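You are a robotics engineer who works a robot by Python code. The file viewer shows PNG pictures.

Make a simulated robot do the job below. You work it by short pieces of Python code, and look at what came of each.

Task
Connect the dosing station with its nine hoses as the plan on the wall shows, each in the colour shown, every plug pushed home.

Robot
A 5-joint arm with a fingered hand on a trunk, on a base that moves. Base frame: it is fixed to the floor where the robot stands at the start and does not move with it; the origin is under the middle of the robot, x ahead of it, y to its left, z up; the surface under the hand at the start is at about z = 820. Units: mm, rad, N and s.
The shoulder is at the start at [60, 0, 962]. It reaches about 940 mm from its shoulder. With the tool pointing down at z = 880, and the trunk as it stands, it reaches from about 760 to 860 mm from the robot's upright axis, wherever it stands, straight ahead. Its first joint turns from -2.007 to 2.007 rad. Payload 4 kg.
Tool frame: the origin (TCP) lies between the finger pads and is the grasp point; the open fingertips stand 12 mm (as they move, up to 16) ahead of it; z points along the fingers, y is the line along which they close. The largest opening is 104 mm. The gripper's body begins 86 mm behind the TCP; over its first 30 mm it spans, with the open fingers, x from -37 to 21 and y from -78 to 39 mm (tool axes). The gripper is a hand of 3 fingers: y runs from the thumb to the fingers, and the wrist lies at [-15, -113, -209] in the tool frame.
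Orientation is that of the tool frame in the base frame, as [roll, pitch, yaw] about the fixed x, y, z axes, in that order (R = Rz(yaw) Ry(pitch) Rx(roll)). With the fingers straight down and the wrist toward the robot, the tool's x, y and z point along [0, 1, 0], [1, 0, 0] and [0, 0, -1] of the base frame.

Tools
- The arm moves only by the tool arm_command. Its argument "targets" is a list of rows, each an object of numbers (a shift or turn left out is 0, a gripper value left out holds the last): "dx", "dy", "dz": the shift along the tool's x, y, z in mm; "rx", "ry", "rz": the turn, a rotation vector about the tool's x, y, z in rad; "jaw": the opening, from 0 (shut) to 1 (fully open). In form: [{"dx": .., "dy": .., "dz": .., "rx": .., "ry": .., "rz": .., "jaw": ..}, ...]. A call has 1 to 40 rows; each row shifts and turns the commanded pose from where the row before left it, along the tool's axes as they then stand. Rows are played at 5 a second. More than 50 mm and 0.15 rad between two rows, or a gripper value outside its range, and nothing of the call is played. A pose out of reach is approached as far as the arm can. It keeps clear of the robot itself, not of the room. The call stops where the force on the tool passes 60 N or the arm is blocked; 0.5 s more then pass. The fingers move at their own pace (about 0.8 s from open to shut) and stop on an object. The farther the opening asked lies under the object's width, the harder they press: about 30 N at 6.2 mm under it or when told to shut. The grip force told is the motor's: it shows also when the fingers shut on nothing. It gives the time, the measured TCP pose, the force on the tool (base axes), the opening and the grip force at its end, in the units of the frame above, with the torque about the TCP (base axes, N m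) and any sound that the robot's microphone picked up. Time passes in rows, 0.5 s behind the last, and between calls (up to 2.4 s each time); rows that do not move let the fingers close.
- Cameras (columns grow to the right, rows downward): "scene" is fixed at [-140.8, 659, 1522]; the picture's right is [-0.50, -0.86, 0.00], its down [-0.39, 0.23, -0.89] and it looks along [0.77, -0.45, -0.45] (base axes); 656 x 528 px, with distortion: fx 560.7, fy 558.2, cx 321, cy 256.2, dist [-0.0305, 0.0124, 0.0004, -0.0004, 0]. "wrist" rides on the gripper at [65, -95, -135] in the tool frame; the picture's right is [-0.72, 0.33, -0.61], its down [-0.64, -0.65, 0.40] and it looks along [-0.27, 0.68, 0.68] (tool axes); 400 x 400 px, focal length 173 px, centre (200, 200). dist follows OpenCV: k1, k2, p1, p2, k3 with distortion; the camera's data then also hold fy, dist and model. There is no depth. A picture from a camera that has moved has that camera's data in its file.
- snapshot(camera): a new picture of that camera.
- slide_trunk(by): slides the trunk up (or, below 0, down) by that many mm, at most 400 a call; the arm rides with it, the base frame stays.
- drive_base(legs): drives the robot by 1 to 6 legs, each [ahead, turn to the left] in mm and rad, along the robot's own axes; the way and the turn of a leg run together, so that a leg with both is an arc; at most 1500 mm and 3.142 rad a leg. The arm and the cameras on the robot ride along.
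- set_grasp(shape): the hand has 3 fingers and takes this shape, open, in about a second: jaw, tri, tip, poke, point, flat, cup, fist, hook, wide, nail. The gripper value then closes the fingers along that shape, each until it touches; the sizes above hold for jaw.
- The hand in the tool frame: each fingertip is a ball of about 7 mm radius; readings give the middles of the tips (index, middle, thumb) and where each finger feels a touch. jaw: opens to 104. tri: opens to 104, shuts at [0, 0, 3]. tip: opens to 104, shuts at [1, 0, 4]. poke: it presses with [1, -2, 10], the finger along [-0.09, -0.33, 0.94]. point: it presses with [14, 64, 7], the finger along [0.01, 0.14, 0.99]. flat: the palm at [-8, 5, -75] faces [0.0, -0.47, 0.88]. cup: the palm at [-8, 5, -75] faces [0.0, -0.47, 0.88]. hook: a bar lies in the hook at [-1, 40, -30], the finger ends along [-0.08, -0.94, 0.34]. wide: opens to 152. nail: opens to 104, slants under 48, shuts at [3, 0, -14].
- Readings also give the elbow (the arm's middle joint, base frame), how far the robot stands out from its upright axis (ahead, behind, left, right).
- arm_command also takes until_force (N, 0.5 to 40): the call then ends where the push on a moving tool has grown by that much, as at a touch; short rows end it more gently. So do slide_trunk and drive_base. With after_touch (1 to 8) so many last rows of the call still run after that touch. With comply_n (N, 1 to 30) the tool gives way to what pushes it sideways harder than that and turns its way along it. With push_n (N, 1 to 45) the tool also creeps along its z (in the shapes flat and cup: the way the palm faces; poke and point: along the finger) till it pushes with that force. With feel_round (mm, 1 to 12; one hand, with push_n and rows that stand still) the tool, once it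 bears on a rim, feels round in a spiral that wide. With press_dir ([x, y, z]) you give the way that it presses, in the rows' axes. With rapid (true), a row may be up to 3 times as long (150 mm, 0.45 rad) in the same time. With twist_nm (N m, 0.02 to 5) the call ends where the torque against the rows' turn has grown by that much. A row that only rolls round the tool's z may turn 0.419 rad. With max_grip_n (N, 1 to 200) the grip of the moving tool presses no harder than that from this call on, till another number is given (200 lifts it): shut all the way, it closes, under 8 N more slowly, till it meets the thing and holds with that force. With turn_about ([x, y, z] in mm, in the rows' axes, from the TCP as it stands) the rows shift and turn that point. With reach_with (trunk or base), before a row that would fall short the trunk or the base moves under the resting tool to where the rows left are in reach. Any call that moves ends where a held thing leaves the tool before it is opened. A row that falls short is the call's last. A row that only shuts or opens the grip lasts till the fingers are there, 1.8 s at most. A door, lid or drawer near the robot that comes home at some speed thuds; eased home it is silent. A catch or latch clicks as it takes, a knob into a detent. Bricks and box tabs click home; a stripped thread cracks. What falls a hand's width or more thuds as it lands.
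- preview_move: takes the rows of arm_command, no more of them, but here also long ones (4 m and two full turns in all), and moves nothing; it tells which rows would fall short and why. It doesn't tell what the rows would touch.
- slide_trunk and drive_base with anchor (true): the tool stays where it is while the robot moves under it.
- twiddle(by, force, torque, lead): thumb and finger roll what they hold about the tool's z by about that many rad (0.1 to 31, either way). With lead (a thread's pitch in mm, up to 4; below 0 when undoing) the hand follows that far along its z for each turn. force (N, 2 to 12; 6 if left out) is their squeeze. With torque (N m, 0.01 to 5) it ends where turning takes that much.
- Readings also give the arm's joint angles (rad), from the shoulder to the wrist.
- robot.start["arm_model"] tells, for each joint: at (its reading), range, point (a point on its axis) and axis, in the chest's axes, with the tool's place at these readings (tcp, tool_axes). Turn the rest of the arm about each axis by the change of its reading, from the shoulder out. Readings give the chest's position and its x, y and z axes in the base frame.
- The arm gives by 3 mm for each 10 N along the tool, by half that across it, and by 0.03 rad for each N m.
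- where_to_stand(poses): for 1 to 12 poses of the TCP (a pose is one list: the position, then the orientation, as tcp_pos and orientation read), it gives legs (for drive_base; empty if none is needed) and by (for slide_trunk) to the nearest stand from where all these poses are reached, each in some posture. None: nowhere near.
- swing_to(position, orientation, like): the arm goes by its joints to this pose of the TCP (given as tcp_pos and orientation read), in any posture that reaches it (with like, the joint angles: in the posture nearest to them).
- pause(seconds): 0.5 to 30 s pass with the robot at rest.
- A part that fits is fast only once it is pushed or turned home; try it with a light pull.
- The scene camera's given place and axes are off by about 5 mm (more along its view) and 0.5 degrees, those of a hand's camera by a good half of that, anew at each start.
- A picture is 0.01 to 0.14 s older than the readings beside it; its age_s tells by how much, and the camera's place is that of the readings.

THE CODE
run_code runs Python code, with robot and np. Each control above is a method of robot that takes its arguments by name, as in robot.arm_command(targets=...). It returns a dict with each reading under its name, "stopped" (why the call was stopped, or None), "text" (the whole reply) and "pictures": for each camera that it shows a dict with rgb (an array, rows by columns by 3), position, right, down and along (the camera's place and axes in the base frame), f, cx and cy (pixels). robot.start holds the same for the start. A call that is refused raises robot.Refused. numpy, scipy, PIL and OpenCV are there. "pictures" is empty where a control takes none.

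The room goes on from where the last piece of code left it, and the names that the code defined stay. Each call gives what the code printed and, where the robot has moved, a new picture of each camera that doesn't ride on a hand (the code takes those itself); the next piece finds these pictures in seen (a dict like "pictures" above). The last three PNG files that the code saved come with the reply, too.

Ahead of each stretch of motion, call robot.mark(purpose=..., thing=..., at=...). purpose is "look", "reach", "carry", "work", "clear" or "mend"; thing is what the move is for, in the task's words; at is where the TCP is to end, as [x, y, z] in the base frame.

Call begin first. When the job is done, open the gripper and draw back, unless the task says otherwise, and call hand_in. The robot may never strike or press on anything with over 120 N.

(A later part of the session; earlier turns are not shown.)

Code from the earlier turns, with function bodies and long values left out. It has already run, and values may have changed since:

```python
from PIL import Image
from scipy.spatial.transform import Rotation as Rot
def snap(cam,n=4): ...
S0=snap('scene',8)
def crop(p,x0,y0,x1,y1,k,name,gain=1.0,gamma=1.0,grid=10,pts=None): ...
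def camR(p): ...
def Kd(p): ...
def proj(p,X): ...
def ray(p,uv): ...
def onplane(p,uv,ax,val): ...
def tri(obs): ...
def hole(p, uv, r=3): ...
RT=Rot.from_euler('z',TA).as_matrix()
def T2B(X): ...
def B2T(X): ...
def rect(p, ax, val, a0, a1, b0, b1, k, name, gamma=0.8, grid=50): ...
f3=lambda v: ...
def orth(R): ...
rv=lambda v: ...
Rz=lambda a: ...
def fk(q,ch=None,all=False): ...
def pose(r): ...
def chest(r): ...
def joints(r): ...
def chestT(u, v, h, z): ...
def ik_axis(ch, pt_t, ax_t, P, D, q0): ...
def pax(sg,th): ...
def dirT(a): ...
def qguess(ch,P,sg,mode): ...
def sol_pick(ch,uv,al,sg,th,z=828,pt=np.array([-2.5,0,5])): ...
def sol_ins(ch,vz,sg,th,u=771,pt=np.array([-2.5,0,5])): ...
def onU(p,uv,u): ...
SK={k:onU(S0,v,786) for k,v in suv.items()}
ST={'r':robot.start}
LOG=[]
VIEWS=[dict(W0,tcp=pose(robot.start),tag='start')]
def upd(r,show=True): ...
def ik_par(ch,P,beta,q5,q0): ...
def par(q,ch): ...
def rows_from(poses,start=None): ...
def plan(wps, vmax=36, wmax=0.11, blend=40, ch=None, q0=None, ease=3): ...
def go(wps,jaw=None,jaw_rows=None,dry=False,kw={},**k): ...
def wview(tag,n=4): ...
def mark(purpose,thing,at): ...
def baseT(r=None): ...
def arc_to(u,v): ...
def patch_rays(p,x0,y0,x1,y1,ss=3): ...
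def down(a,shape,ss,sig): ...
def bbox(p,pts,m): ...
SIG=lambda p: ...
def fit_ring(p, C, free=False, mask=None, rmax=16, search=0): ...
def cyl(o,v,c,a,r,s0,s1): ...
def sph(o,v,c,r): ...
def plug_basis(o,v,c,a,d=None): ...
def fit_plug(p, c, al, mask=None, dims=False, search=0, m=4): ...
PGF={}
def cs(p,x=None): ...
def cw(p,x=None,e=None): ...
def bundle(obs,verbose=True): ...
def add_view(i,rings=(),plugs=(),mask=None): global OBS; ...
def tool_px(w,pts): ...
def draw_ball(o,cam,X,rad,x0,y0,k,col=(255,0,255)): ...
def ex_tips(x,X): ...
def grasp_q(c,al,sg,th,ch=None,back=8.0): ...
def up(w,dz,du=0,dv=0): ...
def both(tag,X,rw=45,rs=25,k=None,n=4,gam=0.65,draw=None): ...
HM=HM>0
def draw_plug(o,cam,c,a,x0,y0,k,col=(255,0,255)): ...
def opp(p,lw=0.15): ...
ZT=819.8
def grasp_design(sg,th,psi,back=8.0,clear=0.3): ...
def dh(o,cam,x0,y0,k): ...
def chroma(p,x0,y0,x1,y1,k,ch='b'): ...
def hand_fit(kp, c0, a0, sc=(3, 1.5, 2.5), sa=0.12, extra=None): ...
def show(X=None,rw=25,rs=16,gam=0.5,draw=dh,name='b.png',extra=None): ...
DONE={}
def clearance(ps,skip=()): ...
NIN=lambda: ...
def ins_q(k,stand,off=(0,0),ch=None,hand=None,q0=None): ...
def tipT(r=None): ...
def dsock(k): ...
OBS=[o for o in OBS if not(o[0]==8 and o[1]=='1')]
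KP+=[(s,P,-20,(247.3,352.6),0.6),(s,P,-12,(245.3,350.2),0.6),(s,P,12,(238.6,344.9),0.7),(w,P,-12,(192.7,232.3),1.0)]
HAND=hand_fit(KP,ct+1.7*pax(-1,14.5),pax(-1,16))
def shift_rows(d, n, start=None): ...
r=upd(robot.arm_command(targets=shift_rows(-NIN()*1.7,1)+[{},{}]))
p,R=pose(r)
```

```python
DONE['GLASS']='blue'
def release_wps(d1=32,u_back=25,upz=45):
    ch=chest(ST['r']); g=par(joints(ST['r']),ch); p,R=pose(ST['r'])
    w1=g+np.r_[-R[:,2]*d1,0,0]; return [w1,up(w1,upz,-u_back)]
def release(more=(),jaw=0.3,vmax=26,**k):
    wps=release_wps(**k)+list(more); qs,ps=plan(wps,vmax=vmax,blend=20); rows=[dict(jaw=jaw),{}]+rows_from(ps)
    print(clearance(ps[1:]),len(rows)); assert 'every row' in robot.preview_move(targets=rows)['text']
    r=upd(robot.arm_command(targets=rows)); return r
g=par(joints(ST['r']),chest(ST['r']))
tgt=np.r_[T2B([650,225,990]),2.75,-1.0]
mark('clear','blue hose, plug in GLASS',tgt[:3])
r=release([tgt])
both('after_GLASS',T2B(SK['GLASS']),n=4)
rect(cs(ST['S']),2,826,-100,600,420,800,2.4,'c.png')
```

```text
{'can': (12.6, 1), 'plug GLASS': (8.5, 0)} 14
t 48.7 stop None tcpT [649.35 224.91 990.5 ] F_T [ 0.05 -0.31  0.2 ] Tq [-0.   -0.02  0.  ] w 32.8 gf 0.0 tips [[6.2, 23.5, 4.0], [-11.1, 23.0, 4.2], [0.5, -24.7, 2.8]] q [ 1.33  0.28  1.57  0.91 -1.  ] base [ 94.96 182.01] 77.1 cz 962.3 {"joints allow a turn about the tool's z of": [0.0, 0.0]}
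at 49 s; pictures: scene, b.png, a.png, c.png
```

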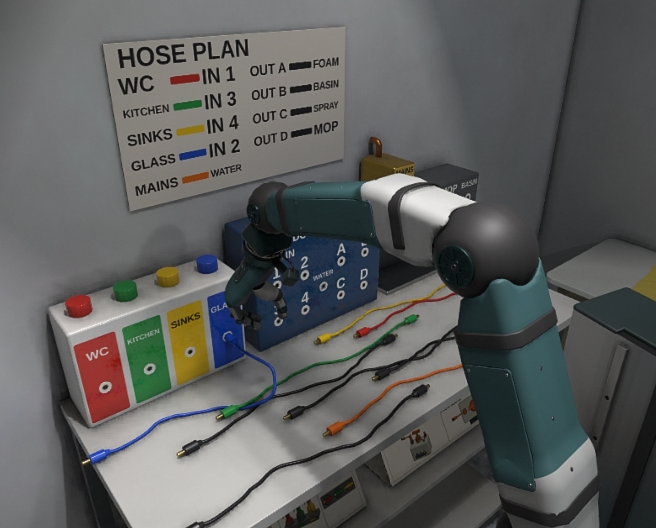

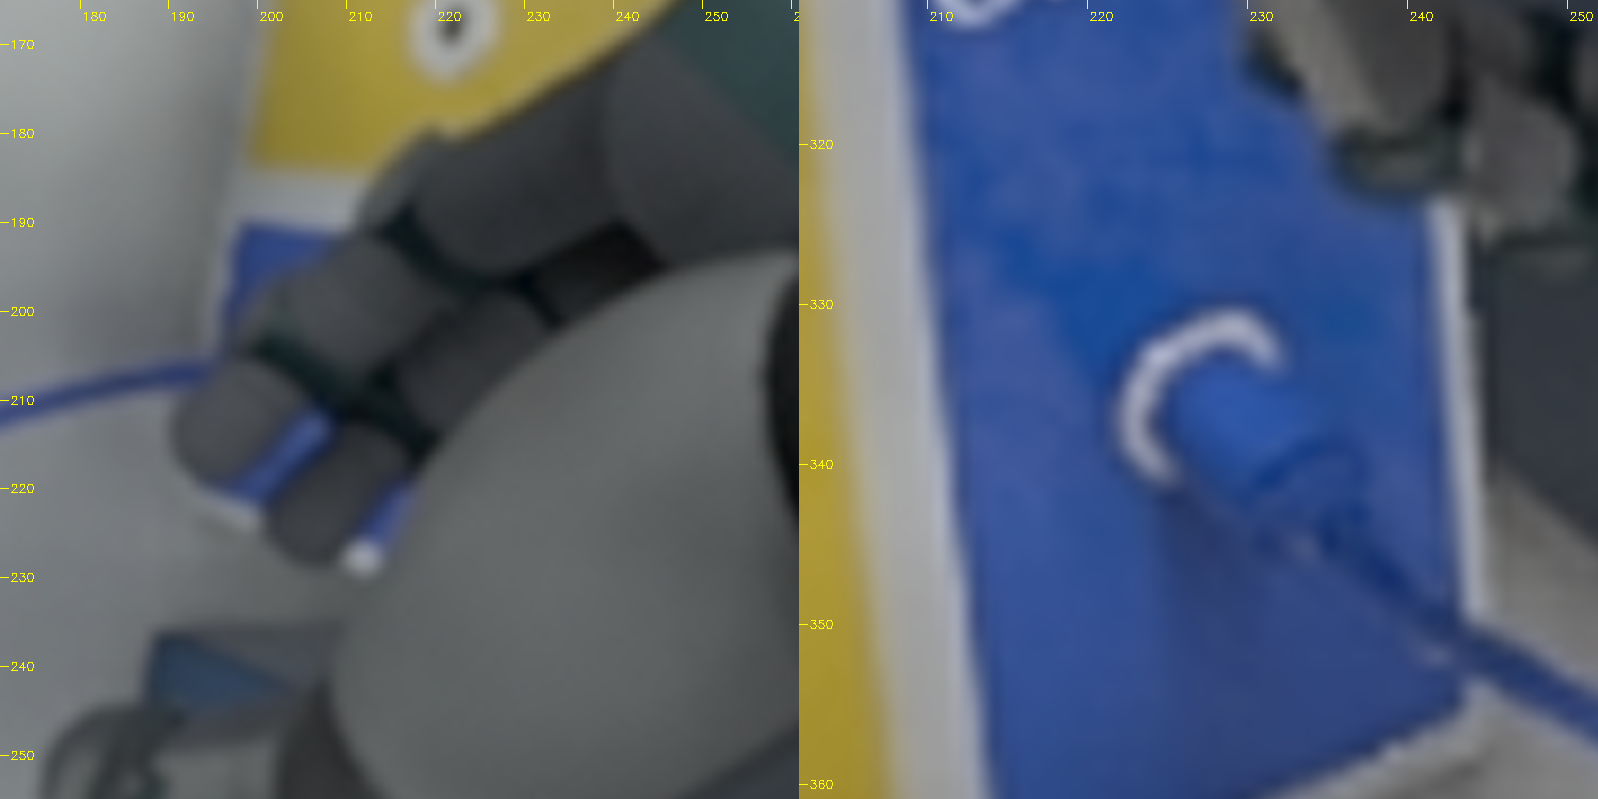

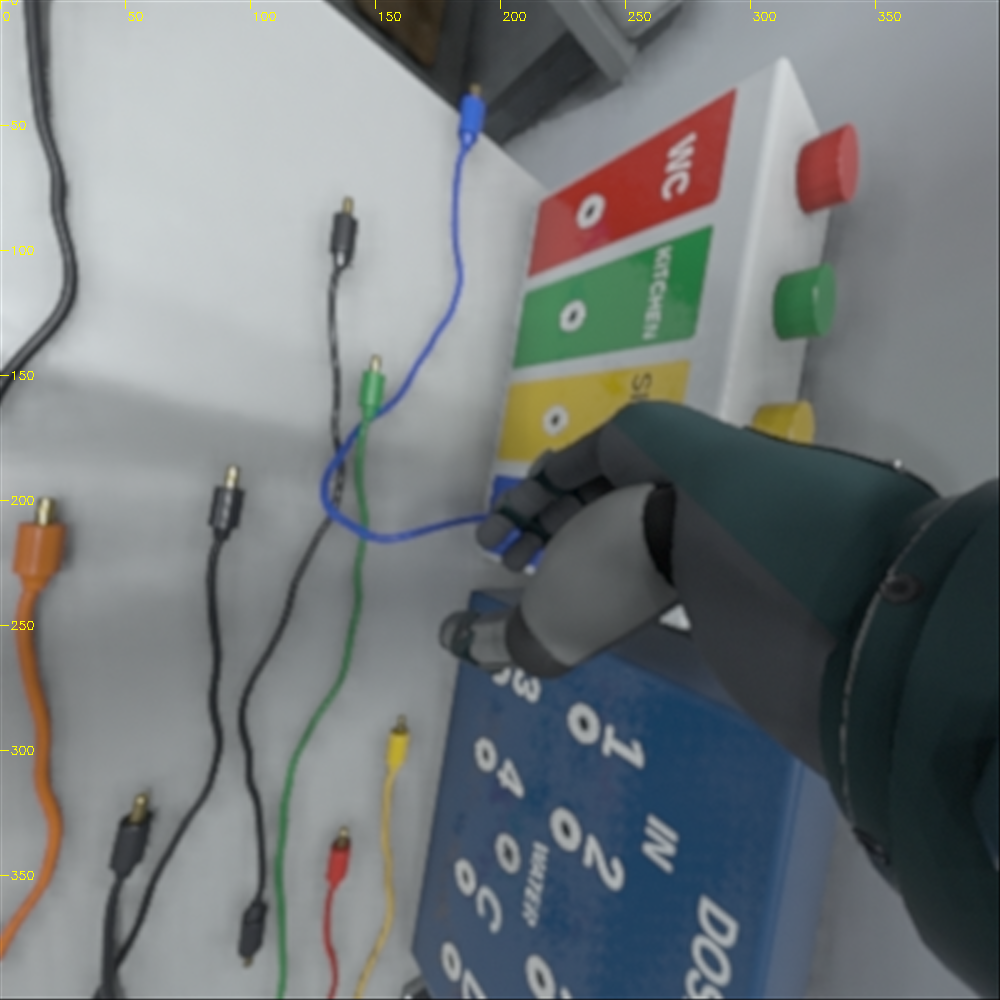

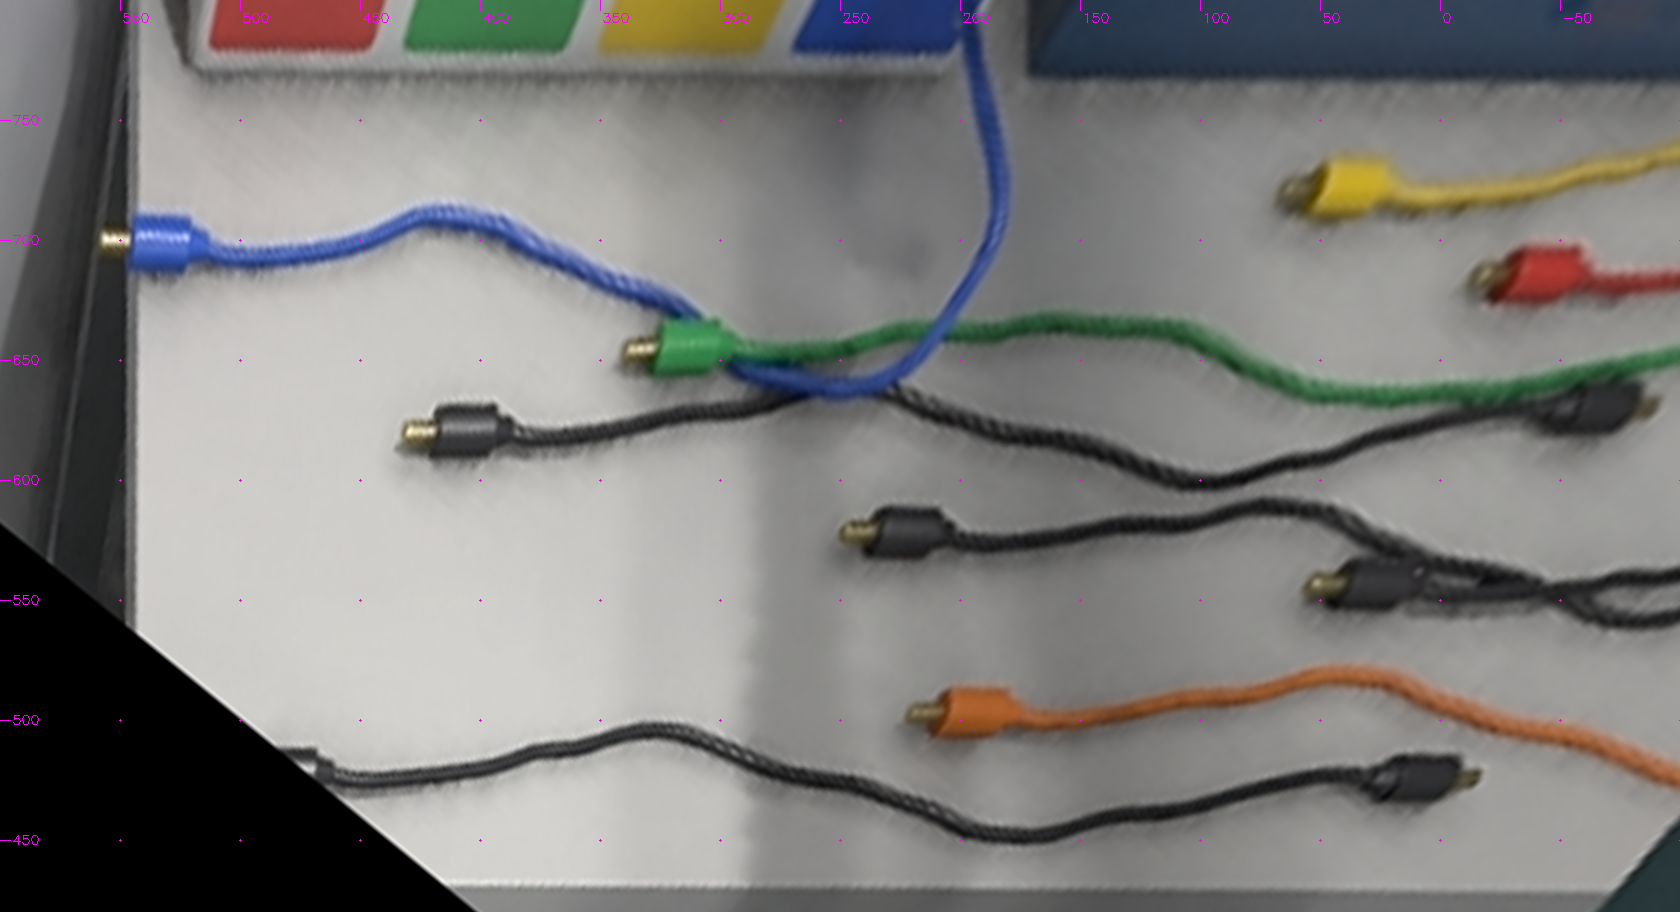

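```python
i=len(VIEWS)-1; add_view(i,['WC','KITCHEN','1','2','4','WATER','C','D'],mask=HM); bundle(OBS)
ZP=828.4
s=cs(ST['S'])
for k in('gR','yL','rL'): print(k,PGF[k],fit_plug(opp(s),np.r_[PGF[k][:2],ZP],PGF[k][3],search=6))
for k in('k1R',): print(k,PGF[k],fit_plug(s,np.r_[PGF[k][:2],ZP],PGF[k][3]))
def after(leg,b=None):
    u,v,h,z=b or baseT(); L,t=leg; c=L*(np.sin(t/2)/(t/2) if abs(t)>1e-9 else 1); a=np.radians(h)+t/2
    return (u+c*np.cos(a),v+c*np.sin(a),h+np.degrees(t),z)
for L in(-170,-185,-200):
    b=after([L,0]); print(np.array(b),grasp_q([651,-157,ZT+8],-91.5,-1,15,chestT(*b),8.5))
```

```text
13 WC [ 0.    1.47 -1.76] 9.5; 13 KITCHEN [ 0.    1.43 -1.75] 8.5; 13 1 [ 0.    0.53 -1.47] 8.8; 13 2 [ 0.   -0.03 -1.52] 8.7; 13 4 [ 0.   -0.03 -2.39] 8.1; 13 WATER [ 0.   -0.63 -2.02] 10.3; 13 C [ 0.   -0.84 -2.3 ] 8.9; 13 D [ 0.   -1.58 -2.49] 8.1; 
scene [-5.14 -3.2  -2.03 -2.54  1.82  5.53] wrist [ 1.03  0.99 -7.27 -0.99 -1.9  -2.06] +- [0.44 0.4  0.63 1.26 1.23 1.34] 
u [767.35 767.62 767.52 767.62] +- 0.5180571414573096 slope 5.773938744029826 zt 820.6755239222925 +- 0.7157049073619092 sd GLASS [0.46 0.65]
S rms 0.14  []
0 rms 0.13 [-0.2   0.17  0.15  0.22  0.67 -0.07] []
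1 rms 0.11 [ 1.06 -0.36  0.81 -0.54 -0.7   0.08] []
2 rms 0.12 [ 0.04  0.81 -0.04  1.16  0.22  0.86] []
3 rms 0.1 [-0.76  0.12 -0.63  0.18  0.46 -0.28] []
4 rms 0.08 [-0.05  0.26 -0.03 -0.2   0.07  0.26] []
7 rms 0.07 [ 0.02 -0.27 -0.19  0.12  0.09 -0.27] []
8 rms 0.09 [-0.32 -0.07 -0.66  0.36  0.34 -0.52] []
13 rms 0.09 [ 0.56 -0.35  0.56 -0.22 -1.02  0.15] []
gR [ 649.97 -158.11  828.68  -90.7 ] (array([ 651.39, -154.9 ,  828.4 ]), np.float64(-92.62770197626556), array([410.04, 318.85]), 3.333735738894525, array([], dtype=float64))
yL [716.91  43.81 828.68  88.33] (array([718.72,  43.35, 828.4 ]), np.float64(86.13482236262519), array([322.9 , 338.13]), 5.087160304302957, array([], dtype=float64))
rL [681.87 -35.97 828.68  86.21] (array([682.71, -36.27, 828.4 ]), np.float64(86.61646702611444), array([361.86, 331.94]), 5.005745244281921, array([], dtype=float64))
k1R [627.06 -60.51 828.68 -93.53] (array([627.41, -60.6 , 828.4 ]), np.float64(-91.48805523411572), array([388.08, 339.14]), 15.843784908173715, array([], dtype=float64))
[ 54.12  14.35  76.98 962.3 ] (array([ 1.7 ,  0.54,  1.71,  0.21, -0.42]), np.float64(4.780944152440789e-13), np.float64(-0.6011161239273796), array([-6.78,  0.  ,  7.71]), array([ 1.31, 17.96, 10.44]))
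[ 50.74  -0.26  76.98 962.3 ] (array([ 1.68,  0.52,  1.77,  0.12, -0.4 ]), np.float64(2.000593421385578e-13), np.float64(2.7754839743696245), array([-6.68,  0.  ,  8.1 ]), array([ 6.23, 23.2 ,  8.57]))
[ 47.36 -14.88  76.98 962.3 ] (array([ 1.66,  0.49,  1.83,  0.01, -0.36]), np.float64(9.285369667770723e-14), np.float64(6.852388156805212), array([-6.27,  0.  ,  9.61]), array([16.6 , 34.7 , 10.57]))
at 49 s; pictures: none, as the robot has not moved
```

```python
CUR={}
def pregrasp(name,c,al,sg,th,back,via=(),h=35,jaw=0.235,dry=False):
    ch=chest(ST['r']); c=np.array([c[0],c[1],ZT+8]); q,e,psi,ct,ang=grasp_q(c,al,sg,th,ch,back); print('q',q,round(e,3),'psi',round(psi,1),ct,ang); assert e<0.05
    g=par(q,ch); CUR.update(name=name,c=c,al=al,sg=sg,th=th,back=back,ct=ct,g=g)
    wps=list(via)+[up(g,h+45,-6),up(g,h)]
    qs,ps=plan(wps); print('clear',clearance(ps),clearance([fk(q,ch)]))
    if dry: return
    mark('reach',name,g[:3]); r=go(wps,jaw=jaw)
    both('pre '+name,T2B(c)); return r
def refit(c=None,al=None,black=False,z=None,search=3):
    c=CUR['c'] if c is None else np.array(c,float); al=CUR['al'] if al is None else al; c=np.r_[c[:2],z or ZP]; out=[]; ims=[]
    for cam,m,r_ in((cw(ST['W']),HM,32),(cs(ST['S']),None,20)):
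        try: f=fit_plug(cam if black else opp(cam),c,al,mask=m,search=search)
        except Exception as ex: print(ex); f=(c,al,0,0)
        print(f[0],round(f[1],1),round(f[3],1)); out.append(f)
    for cam,r_,f in((cw(ST['W']),32,out[0]),(cs(ST['S']),20,out[1])):
        cc=proj(cam,T2B(c))[0].round(); kk=400/r_; o=crop(cam,cc[0]-r_,cc[1]-r_,cc[0]+r_,cc[1]+r_,kk,None,gamma=0.55)
        draw_plug(o,cam,T2B(f[0]),dirT(f[1]),cc[0]-r_,cc[1]-r_,kk); ims.append(o[:799,:799])
    Image.fromarray(np.hstack(ims)).save('b.png'); return out
def drive(legs,purpose,thing,**k):
    # 'at': where the TCP rides to
    b0=baseT(); b=b0
    for l in legs: b=after(l,b)
    c0,c1=chestT(*b0),chestT(*b); p=pose(ST['r'])[0]
    mark(purpose,thing,p if k.get('anchor') else c1[0]+c1[1]@c0[1].T@(p-c0[0]))
    r=upd(robot.drive_base(legs=[[float(a),float(t)] for a,t in legs],**k)); print('planned',np.array(b),'got',np.array(baseT())); return r
drive([[-175,0]],'reach','green hose, right plug')
pregrasp('green hose, right plug',[651.4,-155],-91.8,-1,15,8.5)
F=refit()
```

```text
t 50.4 stop None tcpT [608.69  58.97 989.1 ] F_T [-0.27  0.24  0.2 ] Tq [-0.02  0.    0.05] w 32.8 gf 0.1 tips [[6.2, 23.5, 4.0], [-11.1, 23.0, 4.2], [0.5, -24.7, 2.8]] q [ 1.33  0.28  1.56  0.91 -1.  ] base [57.33 12.78] 77.3 cz 962.1 {}
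planned [ 52.99   9.48  76.98 962.3 ] got [ 54.77  11.25  77.23 962.1 ]
q [ 1.7   0.53  1.74  0.16 -0.41] 0.0 psi 1.2 [-6.84  0.    7.49] [ 2.21 18.91  7.74]
clear {} {}
10 rows max 35.6 0.162 every row is in reach
Traceback (most recent call last):
  File "code34", line 29, in <module>
    pregrasp('green hose, right plug',[651.4,-155],-91.8,-1,15,8.5)
    ~~~~~~~~^^^^^^^^^^^^^^^^^^^^^^^^^^^^^^^^^^^^^^^^^^^^^^^^^^^^^^^
  File "code34", line 9, in pregrasp
    mark('reach',name,g[:3]); r=go(wps,jaw=jaw)
                                ~~^^^^^^^^^^^^^
  File "code8", line 58, in go
    r=upd(robot.arm_command(targets=rows,**kw)); p,R=pose(r)
          ~~~~~~~~~~~~~~~~~^^^^^^^^^^^^^^^^^^^
Refused: row 4 steps farther than a row can; nothing moved
at 50 s; pictures: scene
```

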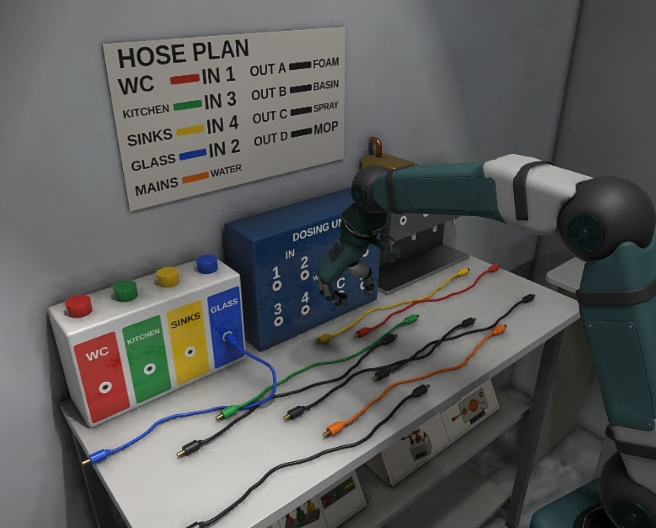

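```python
_plan0=plan
def plan(wps,vmax=36,wmax=0.11,**k):
    for it in range(6):
        qs,ps=_plan0(wps,vmax=vmax,wmax=wmax,**k)
        st=fk(k['q0'] if k.get('q0') is not None else joints(ST['r']),k.get('ch') or chest(ST['r']))
        mw=max(np.linalg.norm([r_['rx'],r_['ry'],r_['rz']]) for r_ in rows_from(ps,st))
        if mw<0.135: break
        vmax*=0.88; wmax*=0.88
    return qs,ps
pregrasp('green hose, right plug',[651.4,-155],-91.8,-1,15,8.5)
F=refit()
```

```text
q [ 1.7   0.53  1.74  0.16 -0.41] 0.0 psi 1.2 [-6.84  0.    7.49] [ 2.21 18.91  7.74]
clear {} {}
13 rows max 25.2 0.116 every row is in reach
t 53.4 stop None tcpT [ 652.48 -147.76  869.7 ] F_T [-0.36 -0.35 -0.1 ] Tq [-0.03 -0.03  0.  ] w 24.1 gf 0.1 tips [[5.7, 18.3, 4.1], [-10.9, 19.1, 3.9], [-0.2, -20.4, 2.6]] q [ 1.7   0.47  1.71  0.24 -0.41] base [57.35 12.88] 77.3 cz 962.1 {"joints allow a turn about the tool's z of": [0.0, 0.0]}
  err [ 0.92 -1.31  1.44] [-6.2  1.   3.3]
[ 649.25 -156.09  828.4 ] -93.2 2.2
[ 651.33 -154.04  828.4 ] -94.3 2.6
at 53 s; pictures: scene, a.png, b.png
```

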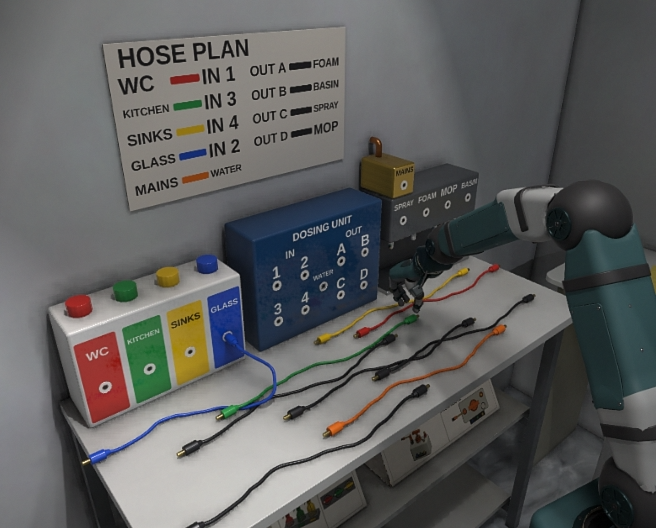

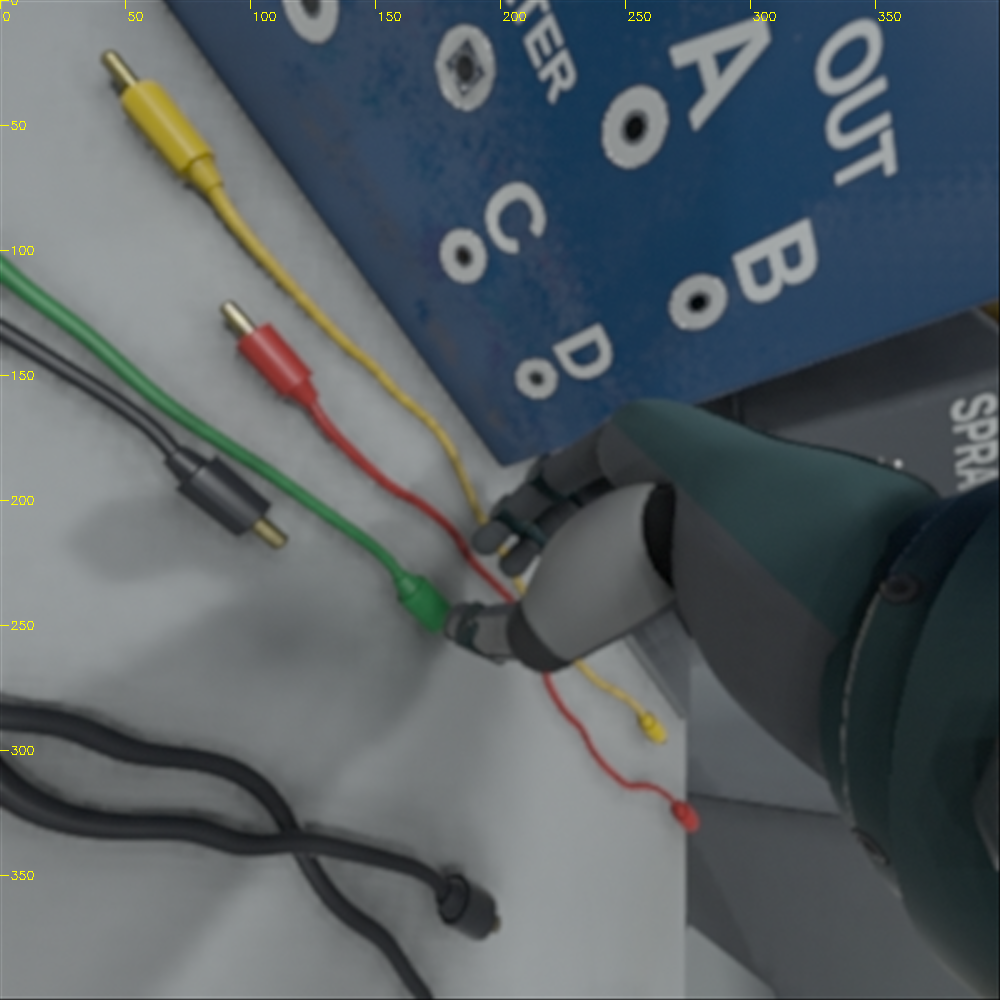

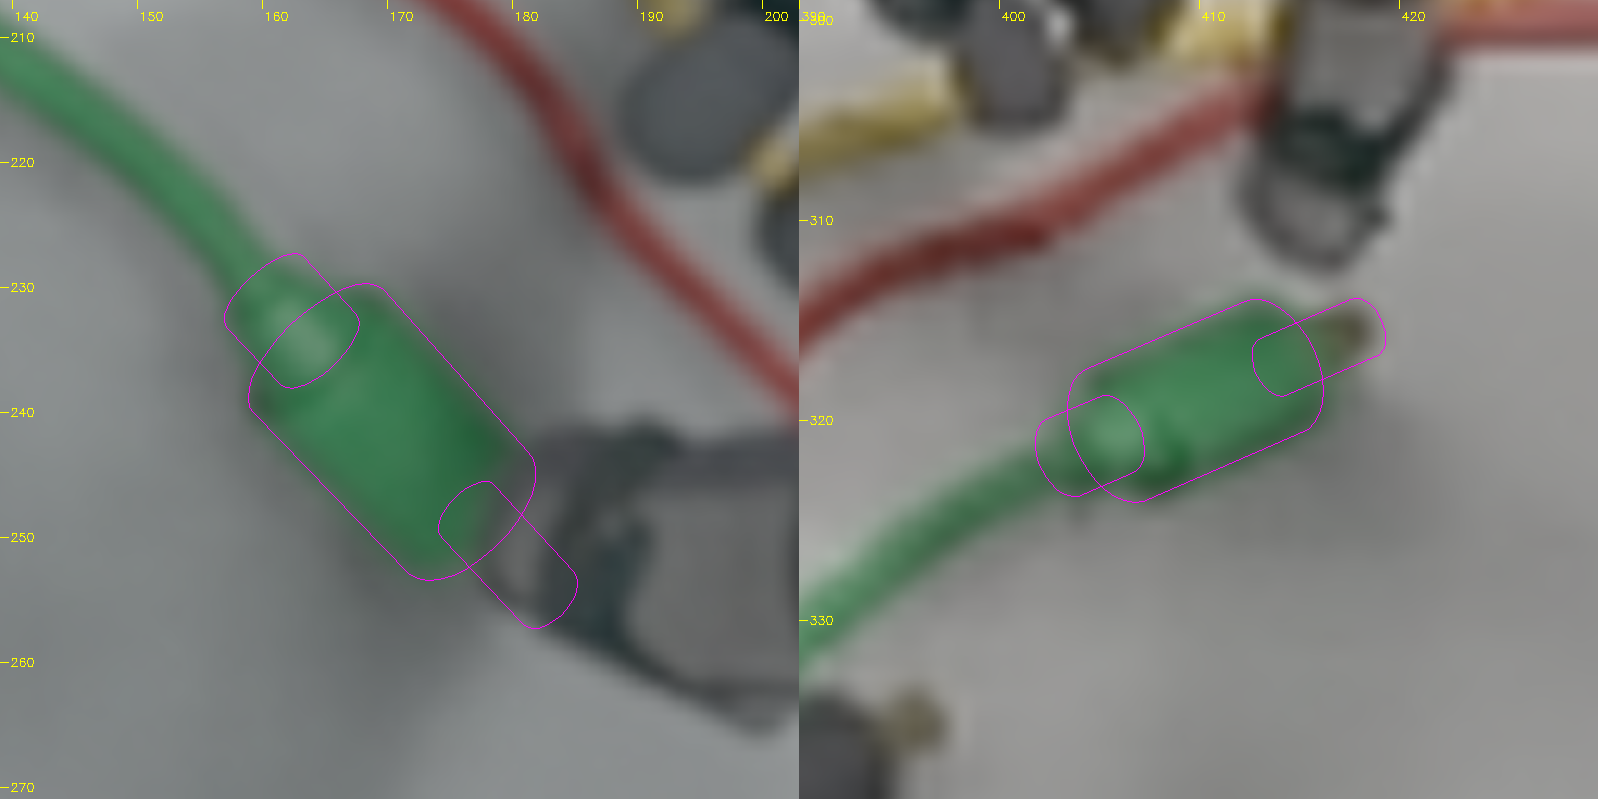

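```python
def rectl(cam,ax,val,ca,cb,h,k,gam=0.7): return rect(cam,ax,val,ca-h,ca+h,cb-h,cb+h,k,None,gamma=gam,grid=10)
w=cw(ST['W'])
a=rectl(w,0,767.6,SK['WATER'][1],SK['WATER'][2],20,15); b=rectl(w,0,767.4,SK['A'][1],SK['A'][2],20,15); c=rectl(cw(VIEWS[13]),0,767.6,SK['WATER'][1],SK['WATER'][2],20,15)
d=crop(cw(VIEWS[13]),0,190,50,240,12,None,gamma=0.7); e=crop(cw(VIEWS[1]),30,175,80,225,12,None,gamma=0.7); f=crop(S0,318,413,348,443,20,None,gamma=0.7)
Image.fromarray(np.vstack([np.hstack([a,b,c]),np.hstack([d,e,f])])).save('a.png')
a=rectl(cs(S0),0,766.3,SK['MAINS'][1],SK['MAINS'][2],20,15); b=rectl(cs(S0),0,766.3,SK['SPRAY'][1],SK['SPRAY'][2],20,15); c=rectl(cs(S0),0,767.6,SK['WATER'][1],SK['WATER'][2],20,15)
d=crop(cw(VIEWS[0]),115,362,150,397,600/35,None,gamma=0.7)[:600,:600]; e=crop(cw(VIEWS[1]),192,342,227,377,600/35,None,gamma=0.7)[:600,:600]; f=crop(S0,484,315,514,345,20,None,gamma=0.7)
Image.fromarray(np.vstack([np.hstack([a,b,c]),np.hstack([d,e,f])])).save('b.png')
```

```text
Traceback (most recent call last):
  File "code36", line 9, in <module>
    Image.fromarray(np.vstack([np.hstack([a,b,c]),np.hstack([d,e,f])])).save('b.png')
                               ~~~~~~~~~^^^^^^^^^
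ValueError: all the input array dimensions except for the concatenation axis must match exactly, but along dimension 0, the array at index 0 has size 600 and the array at index 1 has size 601
at 53 s; pictures: a.png
```

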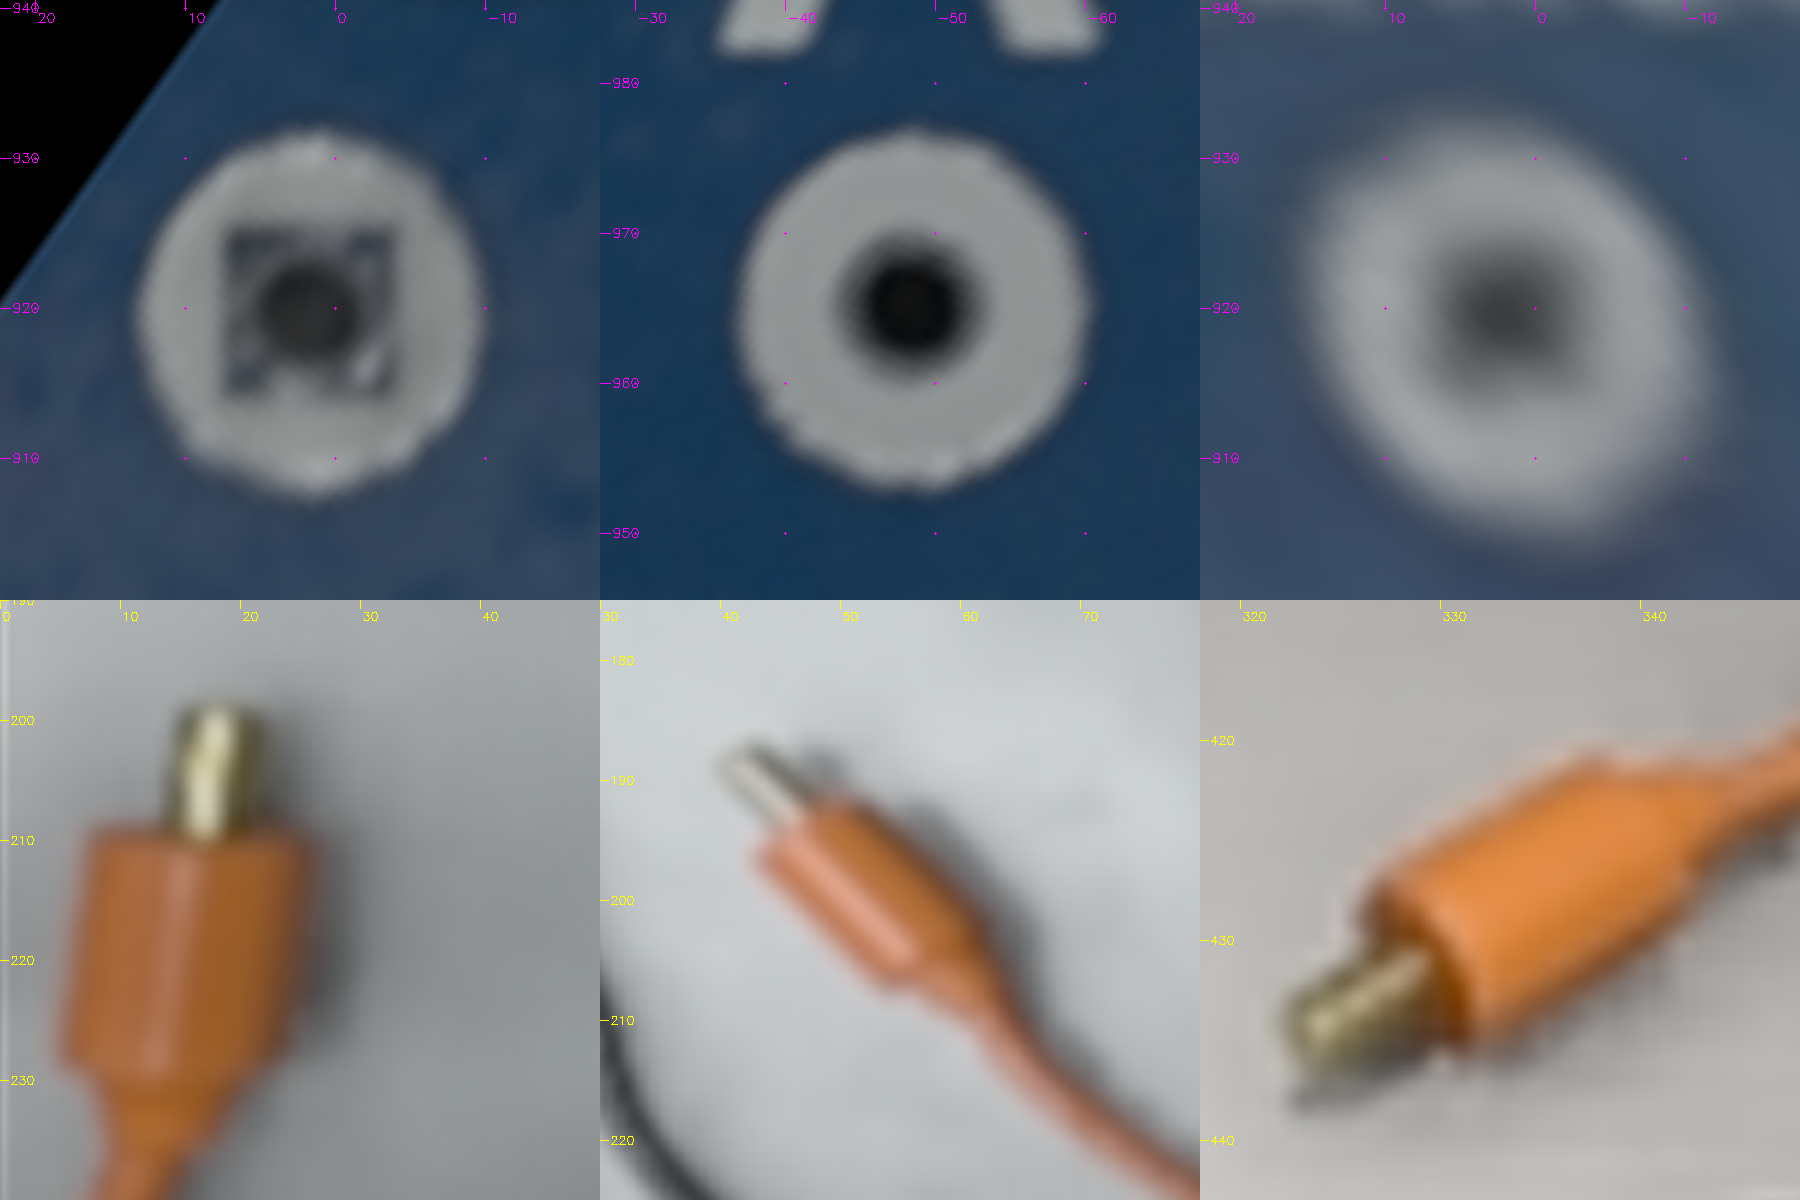

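```python
def descend(c,al=None,th=None,dz=0,back=None):
    CUR.update(c=np.array([c[0],c[1],ZT+8+dz]),al=CUR['al'] if al is None else al,th=th or CUR['th'],back=back or CUR['back'])
    ch=chest(ST['r']); q,e,psi,ct,ang=grasp_q(CUR['c'],CUR['al'],CUR['sg'],CUR['th'],ch,CUR['back']); print('psi',round(psi,1),ct,ang); assert e<0.05
    g=par(q,ch); CUR.update(ct=ct,g=g); mark('reach',CUR['name'],g[:3])
    r=go([up(g,16),g],vmax=7,wmax=0.05,blend=5,ease=2,kw=dict(until_force=2.5))
    p,R=pose(r); print('tips T',B2T(p+np.array(r['fingertips'])@R.T).ravel()); return r
def close(grip=25):
    global HAND,KP
    r=upd(robot.arm_command(targets=[dict(jaw=0.0),{}],max_grip_n=grip))
    HAND=dict(c=CUR['ct'].copy(),a=pax(CUR['sg'],CUR['th'])); KP=[]; return r
r=descend([650,-155.8],al=-92)
both('at '+CUR['name'],T2B(CUR['c']),rw=35,rs=25,n=2,draw=lambda o,cam,x0,y0,k:draw_plug(o,cam,T2B(CUR['c']),dirT(-93.5),x0,y0,k))
```

```text
psi 1.3 [-6.83  0.    7.53] [ 2.46 19.17  7.79]
8 rows max 5.9 0.003 every row is in reach
t 55.6 stop None tcpT [ 650.64 -145.25  833.5 ] F_T [0.01 0.71 2.5 ] Tq [ 0.02 -0.03  0.03] w 24.1 gf 0.0 tips [[5.7, 18.3, 4.1], [-10.9, 19.1, 3.9], [-0.2, -20.4, 2.6]] q [ 1.7   0.52  1.75  0.15 -0.4 ] base [57.35 12.88] 77.3 cz 962.2 {'touch': [[9.7, 19.7, 12.0], None, None], "joints allow a turn about the tool's z of": [0.0, 0.0]}
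  err [0.46 2.01 0.2 ] [ 1.5 -5.3 -0.1]
tips T [ 669.23 -141.44  828.58  669.34 -157.45  833.06  630.3  -145.4   830.48]
at 56 s; pictures: scene, b.png, a.png
```

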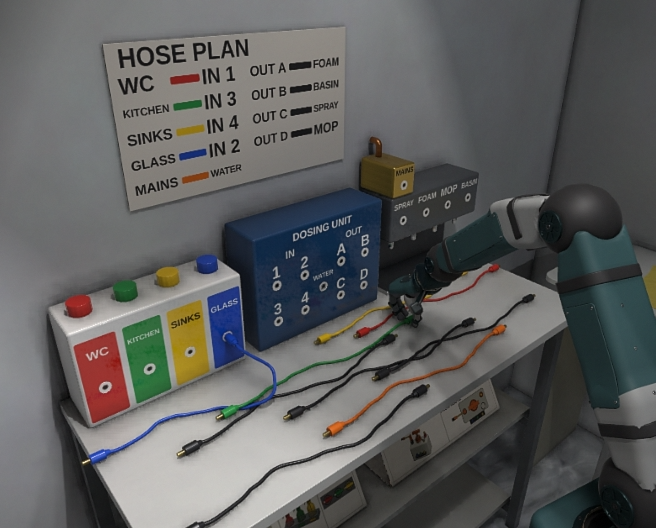

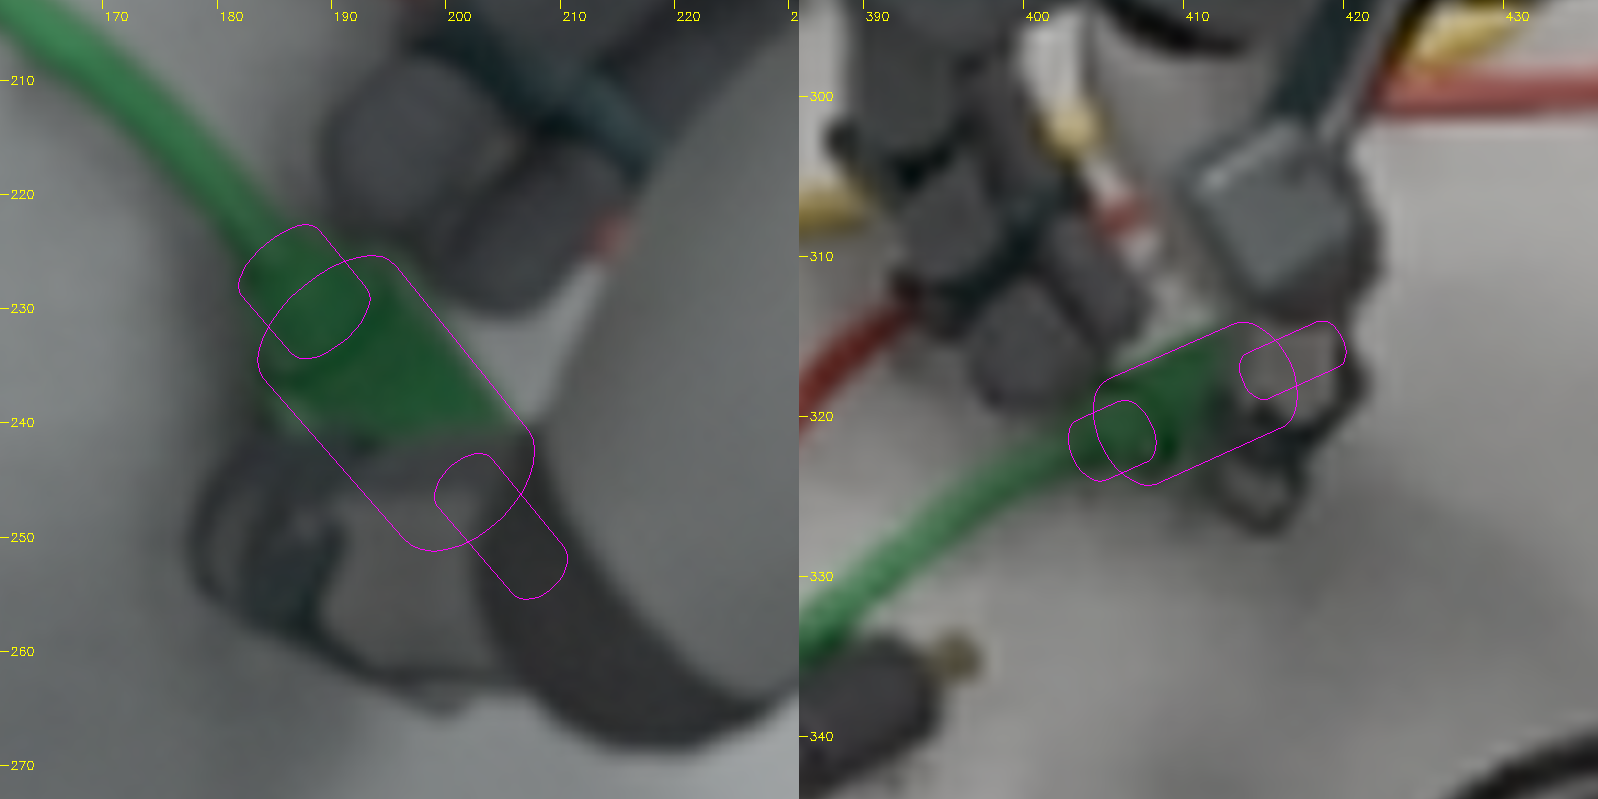

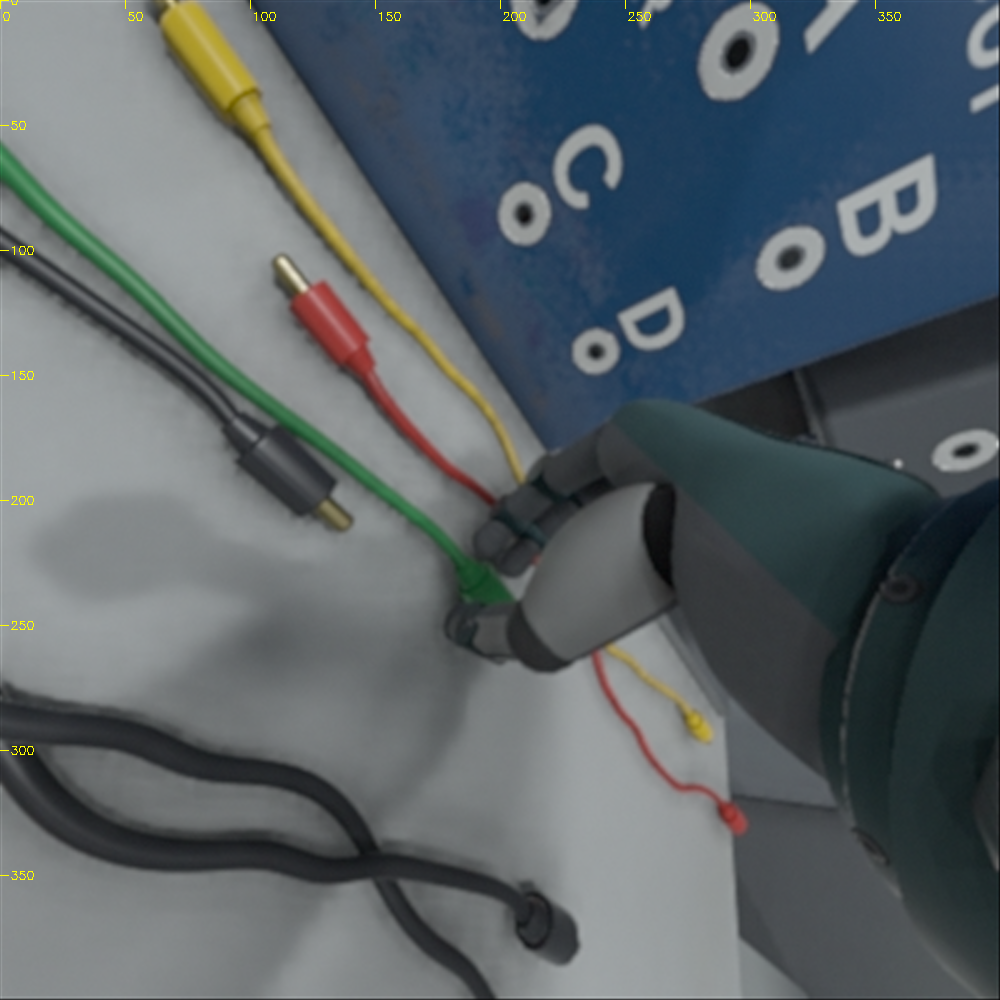

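```python
for r in LOG:
    p,R=fk(joints(r),chest(r)); pm,Rm=pose(r); print(r['t'],B2T(pm-p),(Rot.from_matrix(Rm@R.T).as_rotvec()@RT*1000).round(1),B2T(r['chest position']))
```

```text
2.5 [ 0.45  1.14 -0.94] [-0.7 -0.6  1.2] [  0.01  -1.22 962.4 ]
11.5 [-0.53  1.42  0.38] [-0.8  2.7 -0.5] [  0.2   -1.35 962.3 ]
16.4 [-0.15 -0.1  -0.47] [0.4 0.3 0.3] [ 93.9  179.75 962.2 ]
19.2 [ 0.02  0.27 -0.18] [-0.3 -1.3  1.1] [ 93.9  179.75 962.2 ]
21.5 [-1.11  0.08 -1.28] [ 0.8 -1.5 -1.3] [ 93.9  179.75 962.2 ]
23.8 [-0.08  0.61 -0.12] [-0.9 -0.3  0.2] [ 93.71 179.78 962.3 ]
26.1 [-1.54  0.09 -1.18] [ 0.4  1.8 -0.2] [ 94.   179.73 962.2 ]
29.8 [-1.36  0.64 -1.3 ] [0.  2.5 0.7] [ 94.   179.73 962.2 ]
32.5 [ 0.16  0.65 -0.13] [ 2.  -0.4 -2.8] [ 94.   179.73 962.2 ]
37.8 [ 0.1   0.37 -1.1 ] [ 0.  -2.1  2.1] [ 93.51 179.81 962.3 ]
41.6 [-0.73 -1.58 -0.71] [-0.1  0.7 -2.2] [ 91.78 181.09 961.9 ]
42.9 [-0.03 -0.24 -2.04] [-0.4  2.1  1.6] [ 92.48 180.37 962.7 ]
43.8 [0.33 0.59 0.42] [-0.2  1.1 -0.6] [ 92.75 180.13 962.3 ]
44.5 [ 0.42  0.57 -0.18] [-0.3  2.8 -2.7] [ 93.05 180.09 962.3 ]
48.7 [ 1.93 -0.2   0.22] [ 0.1 -1.5 -1. ] [ 92.42 179.98 962.3 ]
50.4 [-1.01  1.19 -1.28] [ 1.9  0.6 -1.8] [ 54.77  11.25 962.1 ]
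53.4 [-1.19 -0.38 -0.09] [-1.2  2.5 -0.8] [ 54.83  11.65 962.1 ]
55.6 [-0.61  0.02 -0.68] [-1.   0.6  1.8] [ 54.73  11.66 962.2 ]
at 56 s; pictures: none, as the robot has not moved
```

```python
def nudge_rows(dT,n=1):
    p,R=pose(ST['r']); d=R.T@T2B(dT)/n; return [dict(dx=float(d[0]),dy=float(d[1]),dz=float(d[2])) for _ in range(n)]
def close(grip=25,nudge=None):
    global HAND,KP
    rows=(nudge_rows(nudge) if nudge is not None else [])+[dict(jaw=0.0),{}]
    r=upd(robot.arm_command(targets=rows,max_grip_n=grip))
    HAND=dict(c=CUR['ct'].copy(),a=pax(CUR['sg'],CUR['th'])); KP=[]; return r
r=close(nudge=[0,-1.8,0.7])
if all(t is not None for t in r['touch']) and r['width']>4:
    p,R=pose(r); mark('carry','green hose, right plug to IN 3',p+[0,0,90])
    r=upd(robot.slide_trunk(by=90))
    HAND=dict(c=np.array([-9.7,0,5.5]),a=pax(-1,20))
    both('lift gR',pose(r)[0],n=6); show()
```

```text
t 57.3 stop None tcpT [ 650.61 -147.37  834.9 ] F_T [0.31 0.05 1.5 ] Tq [-0.03 -0.02 -0.01] w 9.2 gf 17.6 tips [[7.6, 10.7, 3.6], [-11.3, 9.7, 4.0], [-1.1, -12.9, 2.2]] q [ 1.71  0.52  1.75  0.16 -0.41] base [57.35 12.88] 77.3 cz 962.1 {'mean force': [-0.02, -0.08, 1.35], 'touch': [[5.5, 6.3, 3.3], [-9.8, 5.4, 6.7], [-0.8, -7.2, 4.5]], "joints allow a turn about the tool's z of": [0.0, 0.0]}
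t 59.0 stop None tcpT [ 650.01 -146.67  923.1 ] F_T [-0.15  1.64  0.2 ] Tq [-0.03 -0.01  0.01] w 7.0 gf 17.3 tips [[7.6, 10.7, 3.6], [-10.5, 10.2, 4.5], [-1.5, -13.0, 3.5]] q [ 1.71  0.52  1.75  0.16 -0.41] base [57.35 12.88] 77.3 cz 1050.8 {'touch': [[5.5, 7.0, 5.2], [-10.3, 6.0, 6.4], [-1.9, -8.4, 4.2]]}
at 59 s; pictures: scene, a.png, b.png
```

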